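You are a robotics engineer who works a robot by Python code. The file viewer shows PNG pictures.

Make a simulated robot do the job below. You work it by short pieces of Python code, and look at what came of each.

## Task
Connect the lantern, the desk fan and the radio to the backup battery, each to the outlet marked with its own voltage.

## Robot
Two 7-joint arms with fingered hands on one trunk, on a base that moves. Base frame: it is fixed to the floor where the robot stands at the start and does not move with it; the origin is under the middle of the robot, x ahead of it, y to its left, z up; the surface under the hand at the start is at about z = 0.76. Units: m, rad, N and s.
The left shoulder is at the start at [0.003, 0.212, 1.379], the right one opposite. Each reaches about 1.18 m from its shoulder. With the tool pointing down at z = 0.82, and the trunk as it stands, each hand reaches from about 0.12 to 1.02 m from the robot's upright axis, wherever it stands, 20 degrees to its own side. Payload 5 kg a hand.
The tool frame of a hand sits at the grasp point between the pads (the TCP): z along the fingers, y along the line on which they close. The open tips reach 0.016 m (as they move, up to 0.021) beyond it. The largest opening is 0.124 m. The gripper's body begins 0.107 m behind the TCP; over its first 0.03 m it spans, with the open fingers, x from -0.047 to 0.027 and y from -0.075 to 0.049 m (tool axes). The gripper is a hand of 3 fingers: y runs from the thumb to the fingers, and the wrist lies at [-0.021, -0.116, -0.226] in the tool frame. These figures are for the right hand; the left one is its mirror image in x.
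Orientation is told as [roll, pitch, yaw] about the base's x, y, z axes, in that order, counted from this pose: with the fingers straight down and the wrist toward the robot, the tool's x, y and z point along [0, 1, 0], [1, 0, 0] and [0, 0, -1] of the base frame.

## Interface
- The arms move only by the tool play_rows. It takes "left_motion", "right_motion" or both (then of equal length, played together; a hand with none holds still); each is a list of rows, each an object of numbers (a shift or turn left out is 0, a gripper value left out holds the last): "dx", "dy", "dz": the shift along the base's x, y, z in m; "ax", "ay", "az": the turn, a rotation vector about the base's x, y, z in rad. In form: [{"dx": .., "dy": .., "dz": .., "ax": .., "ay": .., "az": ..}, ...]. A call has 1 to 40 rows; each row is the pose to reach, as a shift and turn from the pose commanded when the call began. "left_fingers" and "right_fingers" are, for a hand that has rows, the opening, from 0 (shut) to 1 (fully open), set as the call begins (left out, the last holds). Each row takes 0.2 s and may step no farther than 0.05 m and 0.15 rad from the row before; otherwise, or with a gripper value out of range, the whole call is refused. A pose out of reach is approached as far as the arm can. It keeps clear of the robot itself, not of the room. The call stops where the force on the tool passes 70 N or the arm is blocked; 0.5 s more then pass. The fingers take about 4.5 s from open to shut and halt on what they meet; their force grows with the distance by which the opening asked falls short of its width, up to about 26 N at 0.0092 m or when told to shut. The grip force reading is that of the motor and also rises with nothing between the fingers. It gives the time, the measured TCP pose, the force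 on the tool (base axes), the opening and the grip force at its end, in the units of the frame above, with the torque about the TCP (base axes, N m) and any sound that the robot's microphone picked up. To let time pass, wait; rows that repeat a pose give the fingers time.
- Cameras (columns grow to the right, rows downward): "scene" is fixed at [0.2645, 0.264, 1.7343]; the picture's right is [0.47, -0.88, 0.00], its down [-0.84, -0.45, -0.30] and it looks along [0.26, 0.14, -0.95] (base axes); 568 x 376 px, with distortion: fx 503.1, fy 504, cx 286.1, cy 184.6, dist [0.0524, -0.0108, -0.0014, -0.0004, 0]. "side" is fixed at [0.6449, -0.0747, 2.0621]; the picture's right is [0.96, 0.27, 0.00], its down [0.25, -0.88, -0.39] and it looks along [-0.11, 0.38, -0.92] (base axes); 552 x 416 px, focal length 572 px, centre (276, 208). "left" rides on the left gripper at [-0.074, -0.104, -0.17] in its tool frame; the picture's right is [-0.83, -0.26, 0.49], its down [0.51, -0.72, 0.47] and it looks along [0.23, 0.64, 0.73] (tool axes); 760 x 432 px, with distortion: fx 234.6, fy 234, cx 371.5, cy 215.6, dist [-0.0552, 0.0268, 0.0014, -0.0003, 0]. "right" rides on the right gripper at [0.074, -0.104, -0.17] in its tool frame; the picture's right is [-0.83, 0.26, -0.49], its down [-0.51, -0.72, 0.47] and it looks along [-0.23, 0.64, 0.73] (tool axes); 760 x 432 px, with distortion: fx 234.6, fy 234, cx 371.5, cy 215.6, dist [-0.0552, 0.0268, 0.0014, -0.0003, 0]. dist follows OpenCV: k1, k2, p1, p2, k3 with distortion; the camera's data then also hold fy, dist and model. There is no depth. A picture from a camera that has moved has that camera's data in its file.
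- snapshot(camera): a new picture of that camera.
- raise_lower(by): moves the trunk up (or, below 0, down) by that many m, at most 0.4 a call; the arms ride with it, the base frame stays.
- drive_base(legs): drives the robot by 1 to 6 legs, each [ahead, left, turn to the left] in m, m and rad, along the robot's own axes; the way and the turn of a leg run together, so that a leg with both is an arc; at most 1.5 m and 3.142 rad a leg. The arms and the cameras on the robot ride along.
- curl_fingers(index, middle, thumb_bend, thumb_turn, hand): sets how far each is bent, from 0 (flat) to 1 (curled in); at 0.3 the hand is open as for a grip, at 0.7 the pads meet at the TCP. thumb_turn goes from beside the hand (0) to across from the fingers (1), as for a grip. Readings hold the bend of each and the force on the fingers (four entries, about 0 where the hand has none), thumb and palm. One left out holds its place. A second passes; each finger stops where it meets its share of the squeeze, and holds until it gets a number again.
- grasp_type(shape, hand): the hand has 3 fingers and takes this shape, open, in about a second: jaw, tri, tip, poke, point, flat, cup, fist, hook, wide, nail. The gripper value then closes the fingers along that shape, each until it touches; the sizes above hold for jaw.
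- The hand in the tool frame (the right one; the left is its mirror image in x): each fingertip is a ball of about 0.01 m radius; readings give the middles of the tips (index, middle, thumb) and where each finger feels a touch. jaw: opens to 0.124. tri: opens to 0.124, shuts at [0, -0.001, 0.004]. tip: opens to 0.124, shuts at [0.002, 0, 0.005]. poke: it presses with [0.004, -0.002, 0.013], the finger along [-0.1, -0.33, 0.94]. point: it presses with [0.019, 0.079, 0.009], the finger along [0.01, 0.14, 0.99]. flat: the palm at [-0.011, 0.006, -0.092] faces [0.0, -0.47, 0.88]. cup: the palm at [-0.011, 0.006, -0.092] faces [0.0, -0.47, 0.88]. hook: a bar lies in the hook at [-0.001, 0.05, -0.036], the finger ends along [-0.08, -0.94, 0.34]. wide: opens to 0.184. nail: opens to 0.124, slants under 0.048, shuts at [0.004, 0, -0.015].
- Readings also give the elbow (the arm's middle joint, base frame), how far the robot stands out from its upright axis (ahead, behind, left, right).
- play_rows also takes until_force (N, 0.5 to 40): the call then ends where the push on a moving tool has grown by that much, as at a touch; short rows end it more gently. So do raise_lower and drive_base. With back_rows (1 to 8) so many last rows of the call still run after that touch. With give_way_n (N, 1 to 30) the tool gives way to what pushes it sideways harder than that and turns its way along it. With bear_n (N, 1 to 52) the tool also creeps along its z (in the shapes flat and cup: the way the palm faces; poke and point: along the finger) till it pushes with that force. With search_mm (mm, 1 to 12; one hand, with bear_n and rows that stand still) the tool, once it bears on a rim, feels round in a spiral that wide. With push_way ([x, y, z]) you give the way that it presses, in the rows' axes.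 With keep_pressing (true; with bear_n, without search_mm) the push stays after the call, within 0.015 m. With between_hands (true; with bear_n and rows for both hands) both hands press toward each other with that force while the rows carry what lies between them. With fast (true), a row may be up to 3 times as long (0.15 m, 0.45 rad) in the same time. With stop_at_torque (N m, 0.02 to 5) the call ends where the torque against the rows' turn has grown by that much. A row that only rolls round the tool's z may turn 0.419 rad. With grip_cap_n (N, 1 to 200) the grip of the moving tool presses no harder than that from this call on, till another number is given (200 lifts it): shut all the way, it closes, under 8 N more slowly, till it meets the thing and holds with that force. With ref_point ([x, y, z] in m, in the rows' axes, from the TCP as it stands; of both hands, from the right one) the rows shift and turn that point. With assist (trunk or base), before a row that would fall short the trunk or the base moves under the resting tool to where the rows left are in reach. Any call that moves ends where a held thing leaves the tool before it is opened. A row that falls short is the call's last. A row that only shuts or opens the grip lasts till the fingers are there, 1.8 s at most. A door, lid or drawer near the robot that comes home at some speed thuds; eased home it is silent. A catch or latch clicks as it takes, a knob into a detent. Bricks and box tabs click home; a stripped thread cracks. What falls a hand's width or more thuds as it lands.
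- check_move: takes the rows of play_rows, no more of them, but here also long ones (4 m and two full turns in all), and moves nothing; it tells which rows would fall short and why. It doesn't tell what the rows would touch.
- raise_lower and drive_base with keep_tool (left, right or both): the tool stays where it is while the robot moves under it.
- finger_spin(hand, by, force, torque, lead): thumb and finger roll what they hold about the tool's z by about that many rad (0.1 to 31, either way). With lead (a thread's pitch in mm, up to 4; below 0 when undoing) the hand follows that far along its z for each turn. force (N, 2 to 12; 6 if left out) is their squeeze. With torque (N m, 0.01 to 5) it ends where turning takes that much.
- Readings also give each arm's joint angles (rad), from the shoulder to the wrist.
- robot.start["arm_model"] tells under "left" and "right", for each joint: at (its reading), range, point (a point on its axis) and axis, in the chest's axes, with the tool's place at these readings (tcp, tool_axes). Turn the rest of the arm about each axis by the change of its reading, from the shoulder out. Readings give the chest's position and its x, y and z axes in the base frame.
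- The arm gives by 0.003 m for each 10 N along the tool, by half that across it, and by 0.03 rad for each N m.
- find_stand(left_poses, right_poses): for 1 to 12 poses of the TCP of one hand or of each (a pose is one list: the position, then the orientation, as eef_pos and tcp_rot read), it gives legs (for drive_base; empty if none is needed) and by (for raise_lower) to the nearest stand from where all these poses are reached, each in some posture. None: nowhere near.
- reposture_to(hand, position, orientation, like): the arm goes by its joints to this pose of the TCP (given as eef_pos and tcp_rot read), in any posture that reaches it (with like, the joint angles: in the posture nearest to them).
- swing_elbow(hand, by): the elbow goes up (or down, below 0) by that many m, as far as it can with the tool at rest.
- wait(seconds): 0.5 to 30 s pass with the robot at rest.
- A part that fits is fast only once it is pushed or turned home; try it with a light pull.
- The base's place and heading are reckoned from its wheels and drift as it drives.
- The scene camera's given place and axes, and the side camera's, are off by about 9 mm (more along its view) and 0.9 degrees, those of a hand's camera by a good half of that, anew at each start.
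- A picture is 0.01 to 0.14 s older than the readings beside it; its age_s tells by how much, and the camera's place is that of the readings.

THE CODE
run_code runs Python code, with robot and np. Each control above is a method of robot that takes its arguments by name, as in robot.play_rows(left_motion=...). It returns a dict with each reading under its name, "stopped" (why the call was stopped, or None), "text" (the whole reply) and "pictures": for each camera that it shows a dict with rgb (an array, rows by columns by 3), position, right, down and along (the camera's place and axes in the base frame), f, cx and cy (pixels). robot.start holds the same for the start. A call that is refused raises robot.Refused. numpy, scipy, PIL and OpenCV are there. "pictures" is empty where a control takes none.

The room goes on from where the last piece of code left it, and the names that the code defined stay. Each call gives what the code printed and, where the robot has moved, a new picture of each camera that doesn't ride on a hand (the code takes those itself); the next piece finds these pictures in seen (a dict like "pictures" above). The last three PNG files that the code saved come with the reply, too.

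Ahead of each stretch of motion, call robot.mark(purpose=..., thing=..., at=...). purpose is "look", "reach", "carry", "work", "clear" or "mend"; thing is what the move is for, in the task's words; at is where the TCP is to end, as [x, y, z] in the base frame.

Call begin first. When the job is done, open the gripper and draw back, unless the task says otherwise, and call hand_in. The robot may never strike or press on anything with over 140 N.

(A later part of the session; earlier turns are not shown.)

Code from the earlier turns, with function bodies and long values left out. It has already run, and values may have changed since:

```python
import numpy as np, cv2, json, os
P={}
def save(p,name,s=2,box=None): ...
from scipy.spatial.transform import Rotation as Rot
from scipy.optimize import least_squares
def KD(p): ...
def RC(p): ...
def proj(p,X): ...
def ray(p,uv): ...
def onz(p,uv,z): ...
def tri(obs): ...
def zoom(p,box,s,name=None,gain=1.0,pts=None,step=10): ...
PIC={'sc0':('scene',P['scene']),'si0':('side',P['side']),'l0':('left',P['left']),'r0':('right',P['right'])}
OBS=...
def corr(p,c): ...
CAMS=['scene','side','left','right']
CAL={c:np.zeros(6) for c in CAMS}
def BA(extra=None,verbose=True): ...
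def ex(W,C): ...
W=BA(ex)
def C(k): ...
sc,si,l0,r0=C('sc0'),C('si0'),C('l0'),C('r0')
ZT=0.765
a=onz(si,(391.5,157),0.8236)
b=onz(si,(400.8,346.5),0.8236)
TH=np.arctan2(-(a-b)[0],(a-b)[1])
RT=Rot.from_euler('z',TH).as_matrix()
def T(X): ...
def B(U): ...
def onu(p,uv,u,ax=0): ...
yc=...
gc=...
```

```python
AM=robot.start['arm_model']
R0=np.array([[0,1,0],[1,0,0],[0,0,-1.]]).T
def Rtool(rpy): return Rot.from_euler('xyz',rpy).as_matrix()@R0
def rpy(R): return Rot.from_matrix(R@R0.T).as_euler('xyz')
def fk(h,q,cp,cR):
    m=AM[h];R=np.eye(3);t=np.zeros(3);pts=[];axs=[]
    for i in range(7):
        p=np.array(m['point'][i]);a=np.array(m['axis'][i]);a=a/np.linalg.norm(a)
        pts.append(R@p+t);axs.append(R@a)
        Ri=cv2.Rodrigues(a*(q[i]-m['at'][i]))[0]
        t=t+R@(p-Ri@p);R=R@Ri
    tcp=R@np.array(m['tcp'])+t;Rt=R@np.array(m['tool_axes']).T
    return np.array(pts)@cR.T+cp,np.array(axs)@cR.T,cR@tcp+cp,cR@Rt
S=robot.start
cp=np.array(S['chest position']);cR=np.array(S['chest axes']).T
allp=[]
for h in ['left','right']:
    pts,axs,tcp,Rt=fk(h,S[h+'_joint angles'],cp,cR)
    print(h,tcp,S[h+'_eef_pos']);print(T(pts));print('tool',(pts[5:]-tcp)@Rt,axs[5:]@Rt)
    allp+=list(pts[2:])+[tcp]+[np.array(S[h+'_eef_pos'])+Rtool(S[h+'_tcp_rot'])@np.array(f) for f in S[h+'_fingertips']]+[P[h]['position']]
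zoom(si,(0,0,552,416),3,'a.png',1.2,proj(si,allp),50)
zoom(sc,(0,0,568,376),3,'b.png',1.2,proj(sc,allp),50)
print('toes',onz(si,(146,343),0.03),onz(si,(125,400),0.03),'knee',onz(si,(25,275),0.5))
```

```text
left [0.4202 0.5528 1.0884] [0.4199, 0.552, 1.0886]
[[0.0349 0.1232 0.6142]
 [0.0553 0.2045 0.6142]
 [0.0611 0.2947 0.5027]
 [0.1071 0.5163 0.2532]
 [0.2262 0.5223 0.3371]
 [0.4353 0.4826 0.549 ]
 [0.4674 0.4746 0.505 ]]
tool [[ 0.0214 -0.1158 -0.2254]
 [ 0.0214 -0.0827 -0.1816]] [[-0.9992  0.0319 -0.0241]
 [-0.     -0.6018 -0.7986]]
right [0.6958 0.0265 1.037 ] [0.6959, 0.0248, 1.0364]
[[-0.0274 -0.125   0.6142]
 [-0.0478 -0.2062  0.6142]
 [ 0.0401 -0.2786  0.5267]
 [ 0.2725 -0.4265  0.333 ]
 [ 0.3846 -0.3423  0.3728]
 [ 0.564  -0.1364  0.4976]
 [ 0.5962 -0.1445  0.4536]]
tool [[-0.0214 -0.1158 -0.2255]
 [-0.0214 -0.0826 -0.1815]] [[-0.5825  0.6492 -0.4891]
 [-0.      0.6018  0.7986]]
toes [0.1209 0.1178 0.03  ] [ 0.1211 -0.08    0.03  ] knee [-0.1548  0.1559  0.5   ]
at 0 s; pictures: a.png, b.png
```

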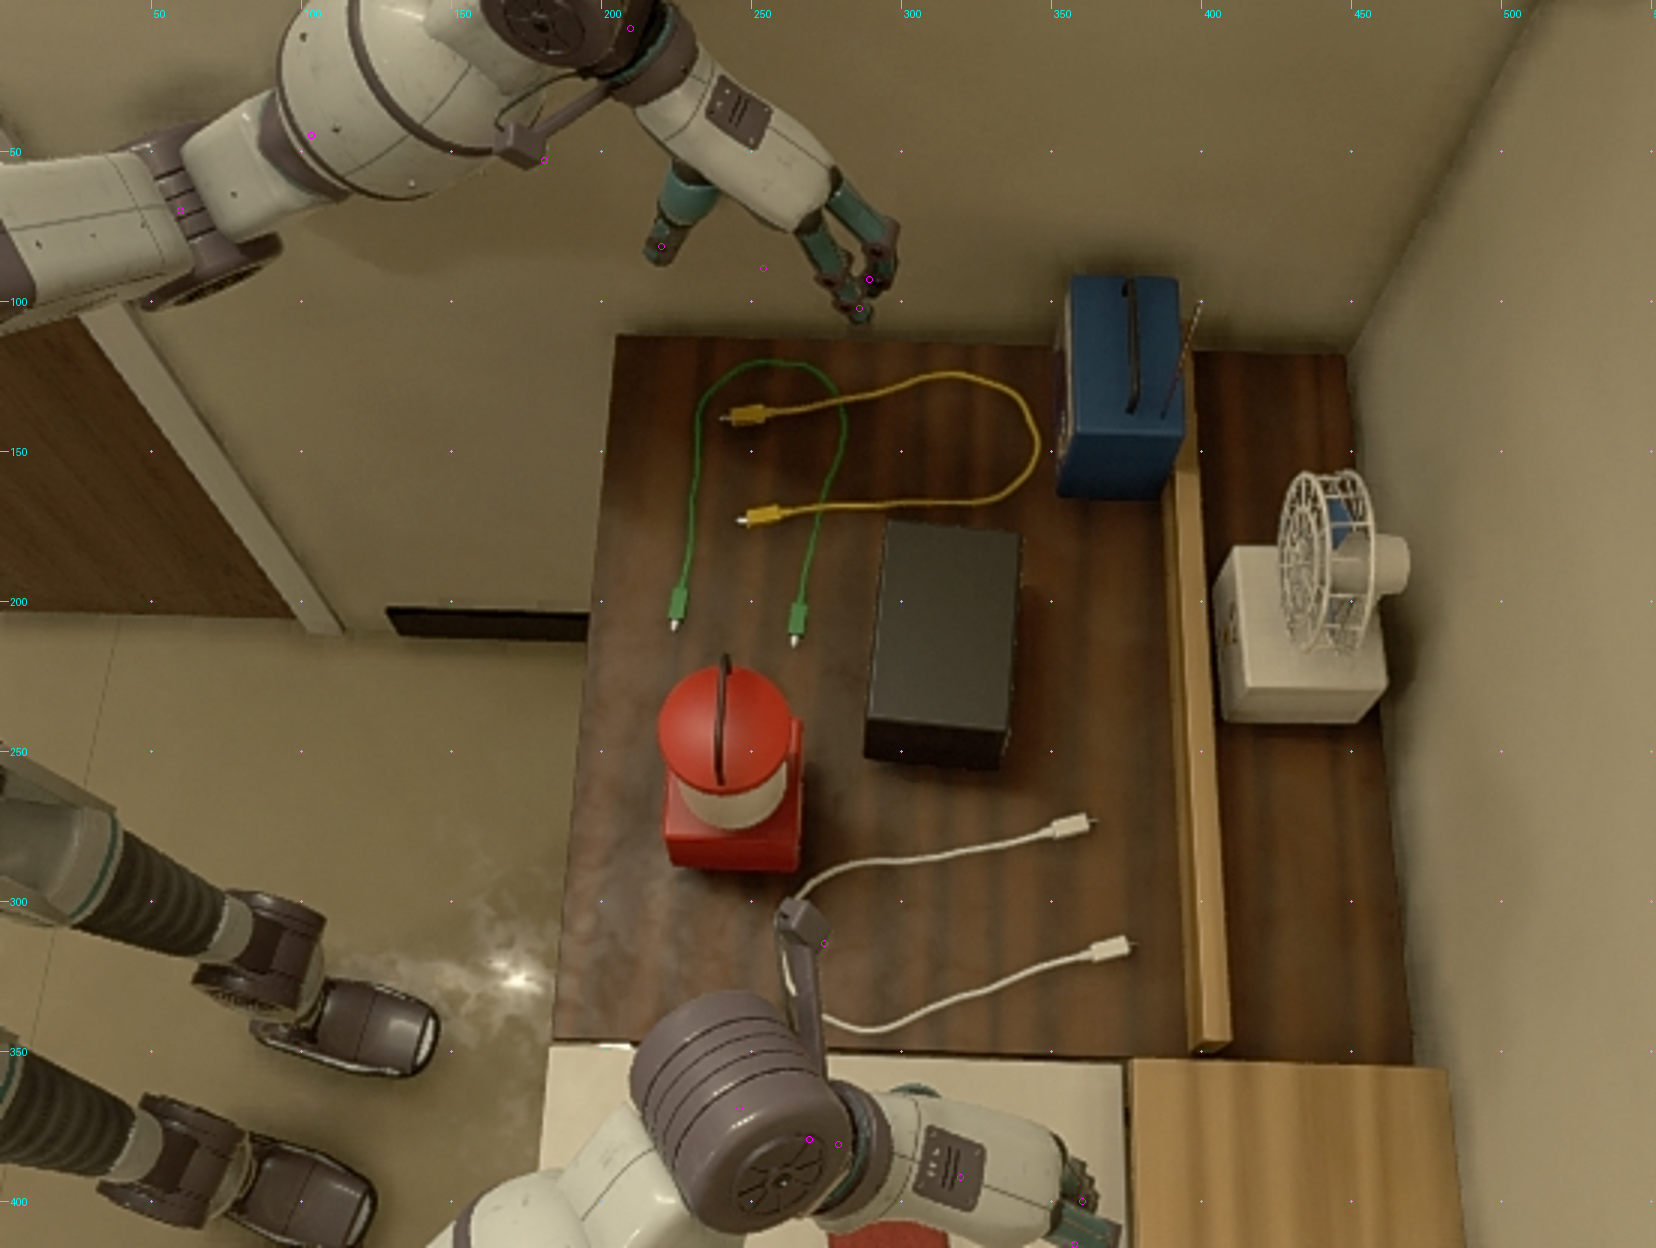

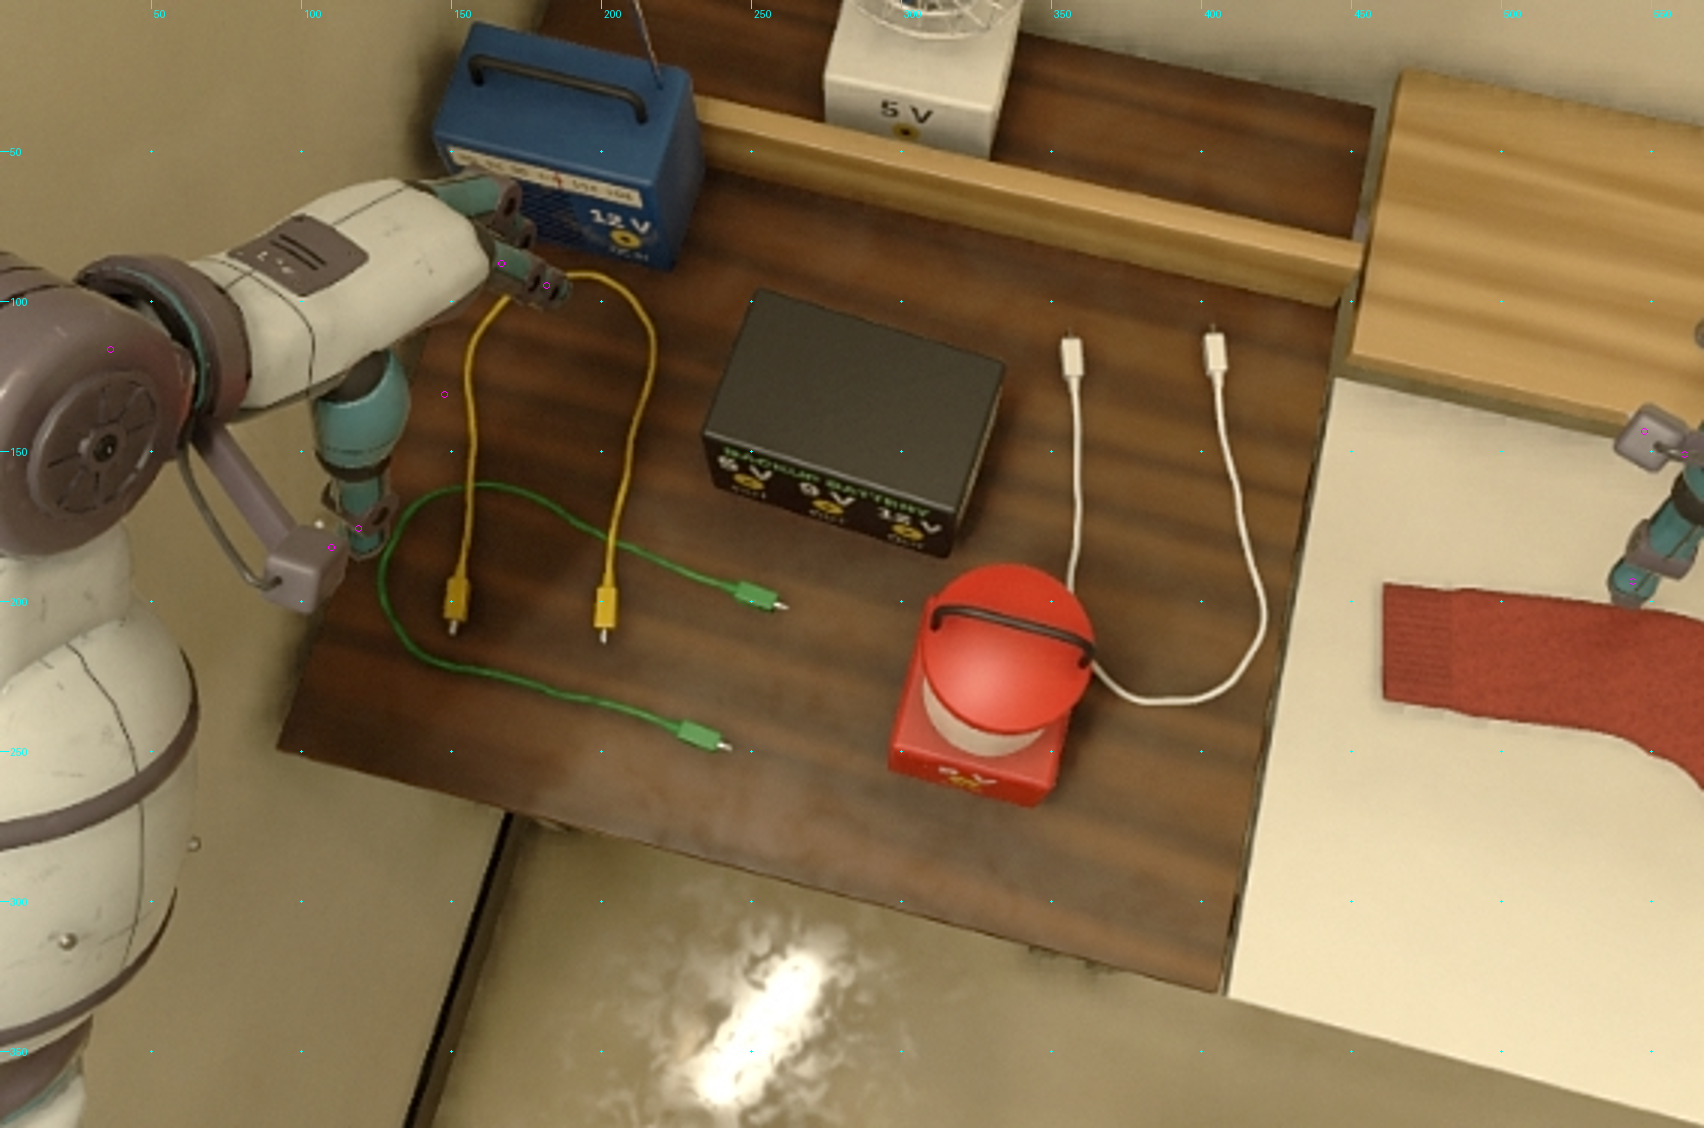

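```python
robot.mark(purpose='reach',thing='cable plug',at=[0.42,0.552,1.089])
r=robot.grasp_type(shape='nail',hand='left');print(r['text'])
def snap(*cams):
    out=[]
    for c in cams:
        p=robot.snapshot(camera=c)['pictures'][c];q=corr(p,CAL[c]);q['raw']=p;q['cam']=c;out.append(q)
    return out if len(out)>1 else out[0]
sc,si,lc=snap('scene','side','left')
zoom(sc,(0,40,220,220),6,'a.png',1.3)
zoom(si,(160,0,320,130),8,'b.png',1.3)
zoom(lc,(200,110,480,400),5,'c.png',1.6)
```

```text
time: 0.9
left_eef_pos: [0.4199, 0.552, 1.0887]
left_tcp_rot: [0.001, 0.001, -0.001]
left_force: [0.4, -0.3, 0.4]
left_moment: [0.01, -0.01, 0.0]
left_opening: 0.1192
left_finger_force: 0.1
left_shape: nail
left_bend: [0.32, 0.9, 0.3, 0.97]
left_finger forces: [0.0, 0.0, 0.0, 0.1, 0.0, 0.0]
left_fingertips: [[-0.001, 0.0669, 0.0043], [0.0129, -0.0048, -0.0506], [-0.0006, -0.072, 0.0018]]
left_joint angles: [-0.028, 0.668, 0.724, 2.218, 0.935, -1.71, -0.04]
left_elbow: [-0.0186, 0.5288, 1.0175]
right_eef_pos: [0.6958, 0.0247, 1.0364]
right_tcp_rot: [0.001, 0.0, 0.0]
right_force: [0.2, 0.4, 0.3]
right_moment: [0.01, 0.02, -0.01]
right_opening: 0.1238
right_finger_force: 0.1
right_shape: jaw
right_bend: [0.3, 0.3, 0.3, 0.97]
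right_finger forces: [0.1, 0.0, 0.0, 0.0, 0.0, 0.0]
right_fingertips: [[0.0087, 0.0709, 0.0046], [-0.0152, 0.0718, 0.0047], [0.0004, -0.0721, 0.0015]]
right_joint angles: [0.984, 0.347, -0.927, 1.806, 0.386, -1.655, 0.949]
right_elbow: [0.3706, -0.3486, 1.0985]
trunk travel left (down, up): [-0.563, 0.0]
robot x, y, heading: [0.0009, -0.0005, 0.005]
stands out: [0.791, 0.26, 0.643, 0.435]
chest position: [-0.016, 0.0001, 1.3815]
chest axes: [[0.9931, 0.0, -0.1172], [0.0, 1.0, 0.0], [0.1172, 0.0, 0.9931]]
at 1 s; pictures: scene, side, a.png, b.png, c.png
```

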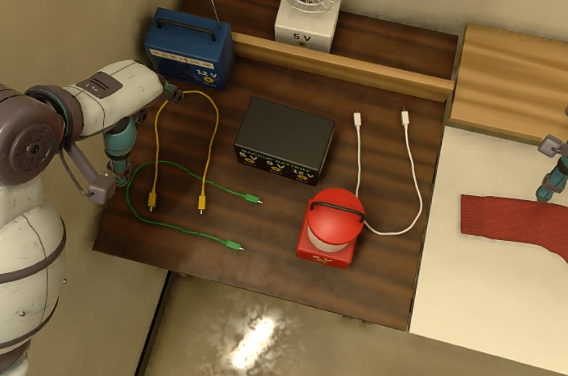

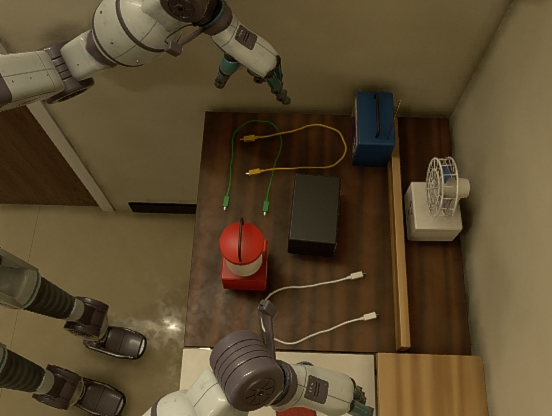

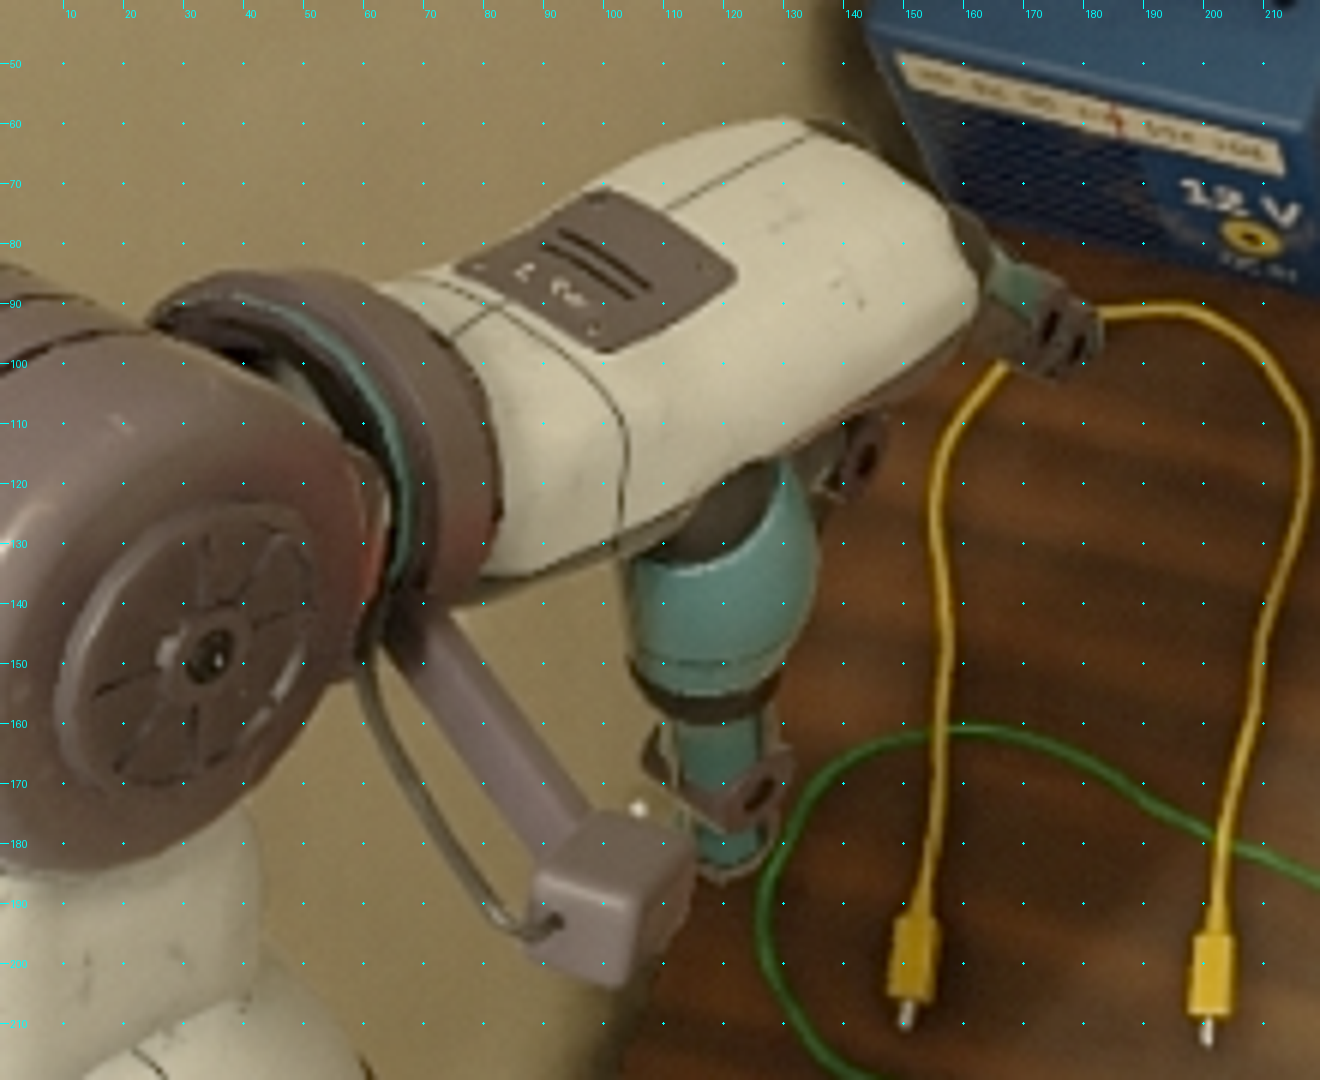

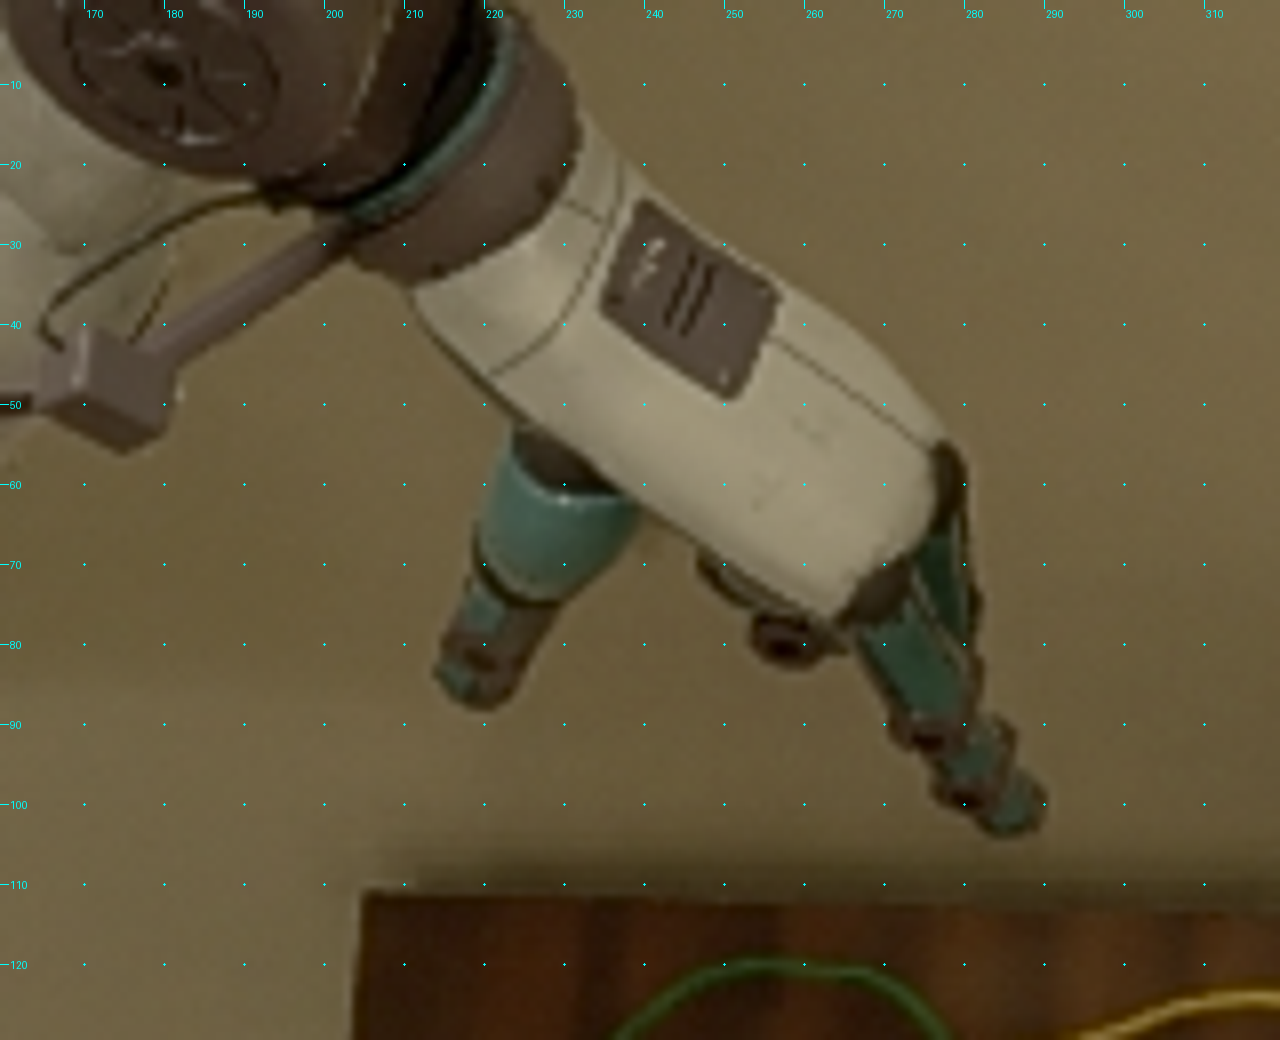

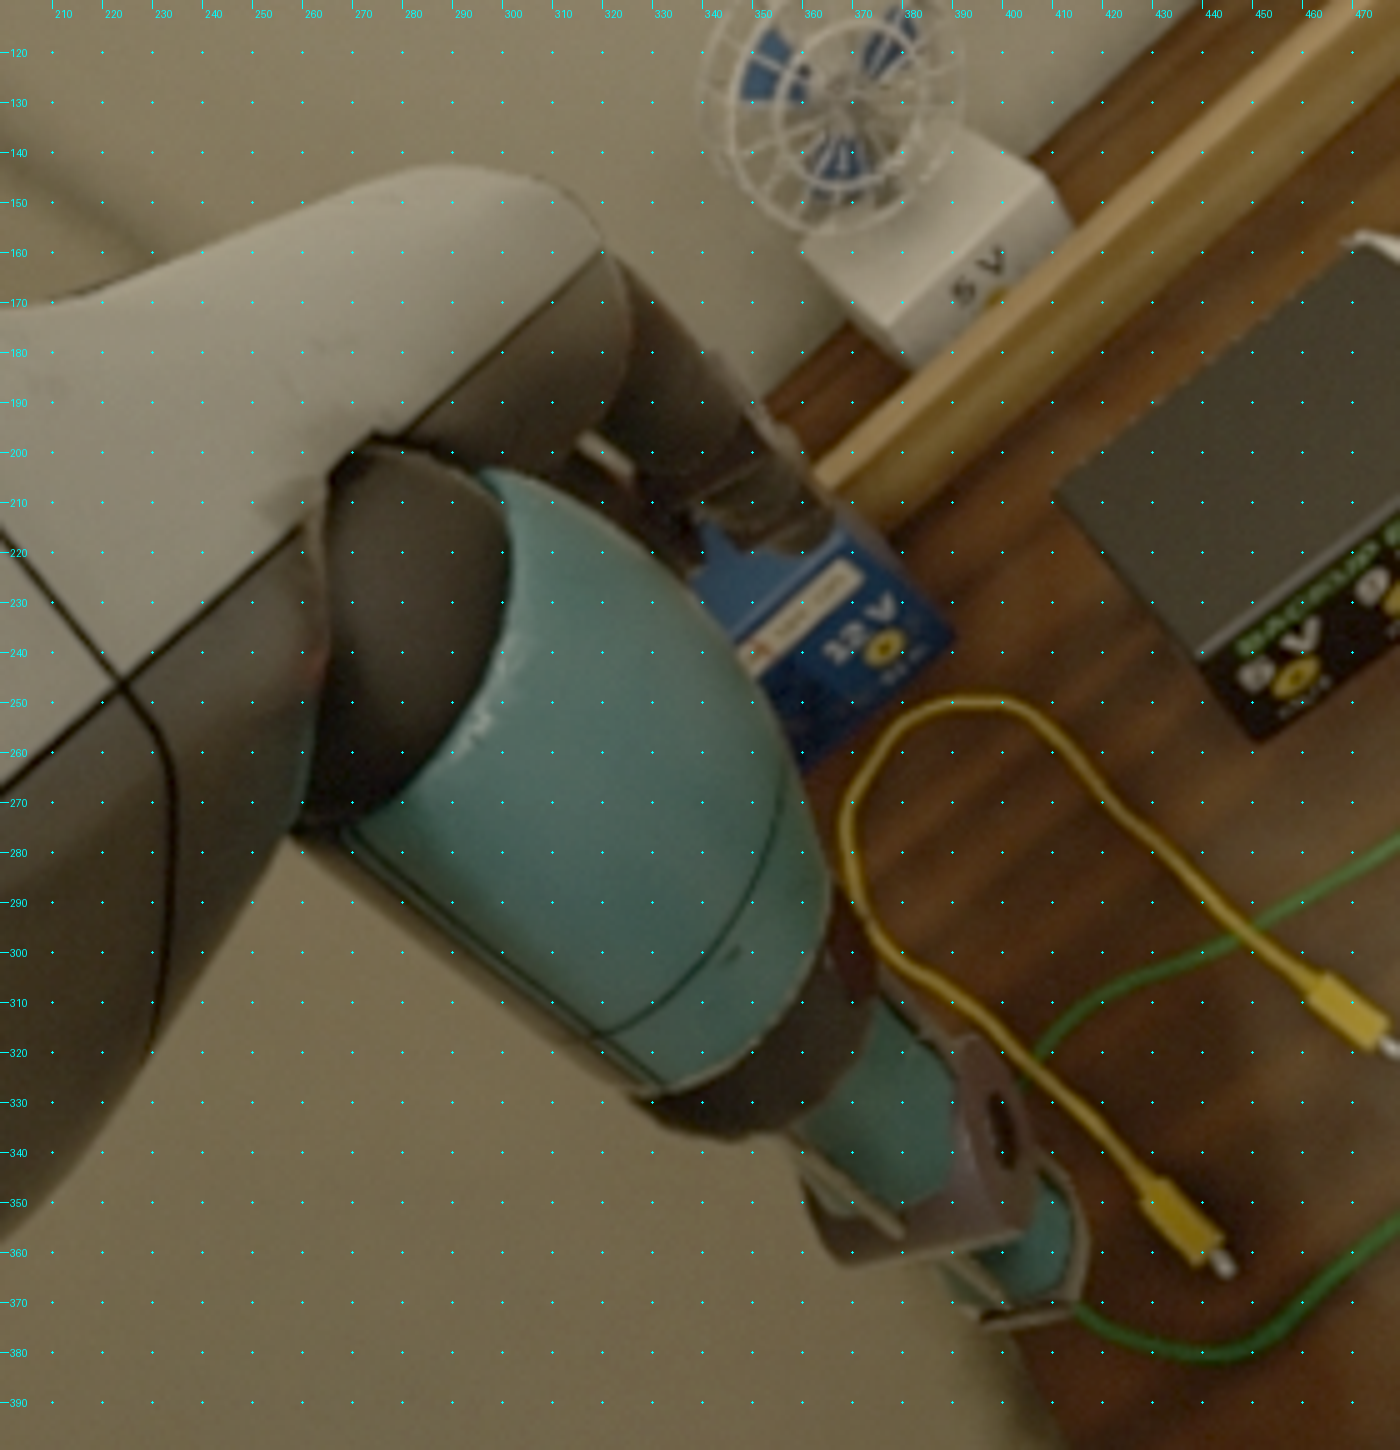

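```python
ST=r
# wall corner from two vertical planes
def vplane(p,uvs):
    o,_=ray(p,uvs[0]);ds=np.array([(ray(p,uv)[1]@RT)[:2] for uv in uvs]);ds/=np.linalg.norm(ds,axis=1)[:,None];return T(o)[:2],ds
o1,d1=vplane(si,[(450,116),(470,80),(512,3)]);o2,d2=vplane(l0,[(2,11),(120,88),(228,159)])
print(d1,d2);t=np.linalg.solve(np.c_[d1.mean(0),-d2.mean(0)],o2-o1);print('corner',o1+t[0]*d1.mean(0))
print('handle',[onu(l0,uv,0.525) for uv in [(586,162),(594,148),(610,133),(630,115.5),(645,104),(654,101)]])
print('cap',[T(onz(si,uv,ZT+.192)) for uv in [(218.7,243),(263.5,243),(241,221.3),(241,263)]])
def ori(h,d,mode='index',tilt=0,roll=0):
    d=np.radians(d);dv=np.array([np.cos(d),np.sin(d),0]);lv=np.array([-np.sin(d),np.cos(d),0])
    s=(-1 if h=='left' else 1)*(1 if mode=='index' else -1)
    x=s*dv;z=np.array([0,0,-1.]);R=np.c_[x,np.cross(z,x),z]
    R=Rot.from_rotvec(-np.radians(roll)*dv).as_matrix()@Rot.from_rotvec(-np.radians(tilt)*lv).as_matrix()@R
    return RT@R
def pose(h,s=None):
    s=s or ST;return np.array(s[h+'_eef_pos']),Rtool(s[h+'_tcp_rot'])
def sdbox(X,c,hs,yaw=0):
    q=np.abs((X-c)@Rot.from_euler('z',yaw,degrees=True).as_matrix())-hs
    return np.linalg.norm(np.maximum(q,0),axis=1)+np.minimum(q.max(1),0)
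def sdcyl(X,c,r,hh,ax=2):
    Y=X-c;o=[i for i in range(3) if i!=ax];q=np.c_[np.linalg.norm(Y[:,o],axis=1)-r,np.abs(Y[:,ax])-hh]
    return np.linalg.norm(np.maximum(q,0),axis=1)+np.minimum(q.max(1),0)
FAN=np.array([0.963,0.296,0.]);LAN=np.array([0.525,0.15,0.]);BAT=np.array([0.682,0.274,0.048]);WALL=0.603
OB={'wall':lambda X:WALL-X[:,1],'back':lambda X:1.04-X[:,0],
 'table':lambda X:sdbox(X,[0.716,0,-.2],[0.322,0.6,.2]),
 'bat':lambda X:sdbox(X,BAT,[.053,.083,.048],-4),
 'lan':lambda X:np.min([sdbox(X,LAN+[0,0,.042],[.05,.05,.043]),sdcyl(X,LAN+[0,0,.14],.042,.055),sdcyl(X,LAN+[0,0,.192],.047,.01),sdbox(X,LAN+[0,0,.215],[.004,.044,.027])],axis=0),
 'radio':lambda X:np.min([sdbox(X,[.823,.504,.06],[.045,.074,.06]),sdbox(X,[.823,.504,.13],[.005,.06,.015]),sdcyl(X,[.848,.4456,.2],.003,.087)],axis=0),
 'rail':lambda X:sdbox(X,[.88,.28,.03],[.01,.306,.03]),
 'fan':lambda X:np.min([sdbox(X,FAN+[0,0,.042],[.055,.06,.042]),sdcyl(X,FAN+[-.008,0,.184],.062,.03,0)],axis=0)}
HS=[('itip',(.004,.018,-.012),.0105),('idip',(.004,.036,-.03),.012),('ipip',(.003,.05,-.055),.013),('imcp',(.002,.035,-.098),.017),
 ('mtip',(-.013,-.005,-.05),.011),('mdip',(-.014,.012,-.037),.012),('mpip',(-.018,.04,-.043),.013),('mmcp',(-.022,.035,-.098),.017),
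 ('ttip',(.004,-.018,-.012),.0105),('tip',(.004,-.04,-.033),.015),('tmcp',(.003,-.048,-.065),.018),('tb',(.003,-.045,-.1),.025),
 ('palm',(-.011,.01,-.115),.03),('palm2',(-.014,-.03,-.135),.034),('ring',(-.021,-.075,-.172),.041),('cam',(.078,-.114,-.182),.022),('camarm',(.04,-.095,-.177),.012)]
def spheres(h,p,R,q=None,s=None):
    m=np.array([-1,1,1]) if h=='left' else np.ones(3)
    N=[a for a,_,_ in HS];X=[p+R@(np.array(b)*m) for _,b,_ in HS];r=[c for _,_,c in HS]
    N.append('wrist');X.append(p+R@(np.array([-.0214,-.1158,-.2255])*m));r.append(.06)
    if q is not None:
        s=s or ST;pts=fk(h,q,np.array(s['chest position']),np.array(s['chest axes']).T)[0]
        for t,rr in [(0,.06),(.17,.072),(.33,.07),(.5,.06),(.67,.05),(.83,.048)]:
            N.append('fore%.1f'%t);X.append(pts[4]+t*(pts[5]-pts[4]));r.append(rr)
        N+=['elbow','upper'];X+=[pts[3],(pts[2]+pts[3])/2];r+=[.075,.08]
    return N,T(np.array(X)),np.array(r)
def ikstep(h,q,p,R,s=None,it=6):
    s=s or ST;cp=np.array(s['chest position']);cR=np.array(s['chest axes']).T;q=np.array(q,float)
    for _ in range(it):
        pts,axs,tcp,Rt=fk(h,q,cp,cR)
        e=np.r_[p-tcp,Rot.from_matrix(R@Rt.T).as_rotvec()]
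        J=np.r_[np.cross(axs,tcp-pts).T,axs.T]
        q+=J.T@np.linalg.solve(J@J.T+1e-5*np.eye(6),e)
    return q
def swivel(h,q,s=None):
    s=s or ST;pts=fk(h,q,np.array(s['chest position']),np.array(s['chest axes']).T)[0]
    n=pts[5]-pts[1];n/=np.linalg.norm(n);l=np.cross([0,0,1],n);l/=np.linalg.norm(l);dn=np.cross(l,n);e=pts[3]-pts[1]
    return np.degrees(np.arctan2(e@l*(1 if h=='left' else -1),e@dn)),T(pts[3])
from scipy.spatial.transform import Slerp
from scipy.ndimage import gaussian_filter1d
def path(h,wps,ref=(0,0,0),step=0.03,rstep=0.12,smooth=0.8,start=None):
    # wps: [(place of the ref point in table axes, R)], corners rounded, eased ends
    p0,Rs=start or pose(h);ref=np.array(ref,float)
    Ps=[p0+Rs@ref]+[B(w[0]) for w in wps];Rr=Rot.from_matrix([Rs]+[w[1] for w in wps])
    L=[max(np.linalg.norm(Ps[i+1]-Ps[i])/step,(Rr[i+1]*Rr[i].inv()).magnitude()/rstep,1e-3) for i in range(len(wps))]
    s=np.r_[0,np.cumsum(L)];g=np.linspace(0,s[-1],400)
    Pg=np.array([np.interp(g,s,np.array(Ps)[:,i]) for i in range(3)]).T;Q=Slerp(s,Rr)(g).as_quat()
    for i in range(1,400):
        if Q[i]@Q[i-1]<0:Q[i]*=-1
    A=np.c_[Pg,Q]
    if len(wps)>1 and smooth:
        A=gaussian_filter1d(np.r_[2*A[0]-A[:0:-1],A,2*A[-1]-A[-2::-1]],min(smooth/s[-1]*400,60),axis=0)[399:799]
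    n=int(np.ceil(s[-1]))+1;w=np.ones(n)
    if n>2:w[0]=w[-1]=.5
    ts=np.cumsum(w)/w.sum()*s[-1]
    A=np.array([np.interp(ts,g,A[:,i]) for i in range(7)]).T
    out=[]
    for a in A:
        R=Rot.from_quat(a[3:]).as_matrix();out.append((a[:3]-R@ref,R))
    return out
def clear(h,ps,q=None,show=True):
    q=np.array(ST[h+'_joint angles'] if q is None else q);best={};o='right' if h=='left' else 'left'
    No,Xo,ro=spheres(o,*pose(o),ST[o+'_joint angles'])
    for i,(p,R) in enumerate(ps):
        q=ikstep(h,q,p,R);N,X,r=spheres(h,p,R,q)
        D={k:f(X)-r for k,f in OB.items()};D['other']=(np.linalg.norm(X[:,None]-Xo[None],axis=2)-ro).min(1)-r
        for k,d in D.items():
            j=d.argmin()
            if k not in best or d[j]<best[k][0]:best[k]=(round(float(d[j]),3),N[j],i)
    if show:print(len(ps),'rows',{k:v for k,v in best.items() if v[0]<.06},'q',q.round(2),swivel(h,q))
    return q
def rows(h,ps):
    p0,Rs=pose(h);out=[]
    for p,R in ps:
        v=np.r_[p-p0,Rot.from_matrix(R@Rs.T).as_rotvec()]
        out.append(dict(zip(['dx','dy','dz','ax','ay','az'],map(float,v))))
    return out
LOG=[]
def tips(h):
    f=np.array(ST[h+'_fingertips']);return (f[0]+f[2])/2
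def rep(h):
    p,R=pose(h)
    print(h,'stop',ST['stopped'],'tcpT',T(p),'midT',T(p+R@tips(h)),'F',np.array(ST[h+'_force'])@RT,'open',ST[h+'_opening'],'grip',ST[h+'_finger_force'],ST[h+'_finger forces'])
    print('  tips',ST[h+'_fingertips'],'q',ST[h+'_joint angles'],swivel(h,ST[h+'_joint angles']),'chest',ST['chest position'])
    ext=[l for l in ST['text'].split('\n') if not l.startswith(('left_','right_','time','trunk','robot x','stands','chest'))]
    if ext:print('  ',ext)
def play(h,ps,fingers=None,**kw):
    global ST
    a={h+'_motion':rows(h,ps)}
    if fingers is not None:a[h+'_fingers']=float(fingers)
    s0=ST;ST=robot.play_rows(**a,**kw);LOG.append((h,s0,ps,ST));rep(h)
    p,R=pose(h);print('  err',(p-ps[-1][0])@RT,Rot.from_matrix(R@ps[-1][1].T).as_rotvec()@RT)
    return ST
for n in ['Y1','Y2','G1','G2','W1','W2']:
    d=T(W[n+'t'])-T(W[n]);print(n,np.degrees(np.arctan2(d[1],d[0])))
PN=np.array([-0.004,0,-0.012])
ps=path('left',[((0.555,0.34,0.17),ori('left',-96))],PN);q=clear('left',ps)
ps2=path('left',[((0.566,0.313,0.01),ori('left',-96))],PN,start=ps[-1]);q=clear('left',ps2,q)
ps3=path('left',[((0.566,0.313,0.05),ori('left',-96)),((0.58,0.28,0.04),ori('left',-4,roll=30))],PN,start=ps2[-1]);q=clear('left',ps3,q)
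```

```text
[[0.4715 0.8818]
 [0.4729 0.8811]
 [0.4738 0.8806]] [[0.9463 0.3234]
 [0.9456 0.3253]
 [0.9476 0.3194]]
corner [1.0507 0.6001]
handle [array([0.525 , 0.1928, 0.2226]), array([0.525 , 0.1862, 0.2382]), array([0.525 , 0.1673, 0.2417]), array([0.525 , 0.1448, 0.244 ]), array([0.525 , 0.128 , 0.2431]), array([0.525 , 0.1144, 0.2349])]
cap [array([0.4793, 0.1475, 0.192 ]), array([0.571 , 0.1507, 0.192 ]), array([0.5222, 0.1967, 0.192 ]), array([0.5273, 0.1065, 0.192 ])]
Y1 -167.20910655084134
Y2 -167.6731536153788
G1 -95.8690336721604
G2 -94.86437650762561
W1 16.041260684734727
W2 15.484625326777548
8 rows {'wall': (0.017, 'elbow', 0)} q [-0.1   0.43  0.43  2.2   0.52 -1.45  0.06] (np.float64(31.66326852406977), array([0.0475, 0.4264, 0.1889]))
7 rows {'table': (-0.0, 'itip', 6), 'bat': (0.002, 'ipip', 6)} q [-0.14  0.31  0.31  1.95  0.38 -1.13 -0.02] (np.float64(28.91182255427999), array([0.0147, 0.3747, 0.1674]))
17 rows {'table': (0.012, 'itip', 0), 'bat': (-0.001, 'ipip', 5), 'lan': (-0.0, 'cam', 7)} q [ 0.3  -0.11  0.56  1.87 -0.32 -1.9   1.09] (np.float64(-12.923001613382045), array([0.1583, 0.1429, 0.1496]))
at 1 s; pictures: none, as the robot has not moved
```

```python
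def mark(purpose,thing,ps): robot.mark(purpose=purpose,thing=thing,at=[float(x) for x in ps[-1][0]])
ps=path('left',[((0.562,0.315,0.085),ori('left',-96))],PN,step=0.018);clear('left',ps)
mark('reach','green cable plug',ps);play('left',ps,0.2)
sc,si,lc=snap('scene','side','left');PIC['l1']=('left',lc['raw'])
zoom(lc,(0,0,760,432),2,'a.png',1.5,step=50)
zoom(lc,(300,130,540,350),6,'b.png',1.6)
p,R=pose('left');N,X,r=spheres('left',p,R)
zoom(si,(190,120,320,240),10,'c.png',1.3,proj(si,B(X)))
```

```text
17 rows {'wall': (0.015, 'elbow', 0), 'bat': (0.022, 'mpip', 16)} q [-0.12  0.34  0.35  2.09  0.41 -1.29  0.01] (np.float64(28.538403394044146), array([0.0265, 0.3866, 0.1712]))
left stop None tcpT [0.5623 0.3181 0.0749] midT [0.5614 0.3137 0.09  ] F [ 0.0483 -0.2183 -0.5   ] open 0.0254 grip 0.1 [0.1, 0.0, 0.0, 0.1, 0.1, 0.0]
  tips [[-0.0055, 0.0224, -0.015], [0.0128, -0.0041, -0.0561], [-0.0034, -0.0235, -0.0152]] q [-0.115, 0.339, 0.353, 2.089, 0.412, -1.297, 0.016] (np.float64(28.569579207968555), array([0.0284, 0.3872, 0.1712])) chest [-0.0156, -0.0001, 1.3812]
   ["left joints allow a turn about the tool's z of: [3.84, -4.363]"]
  err [-0.0001 -0.0009  0.0019] [0.0013 0.0029 0.0047]
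at 5 s; pictures: scene, side, a.png, b.png, c.png
```

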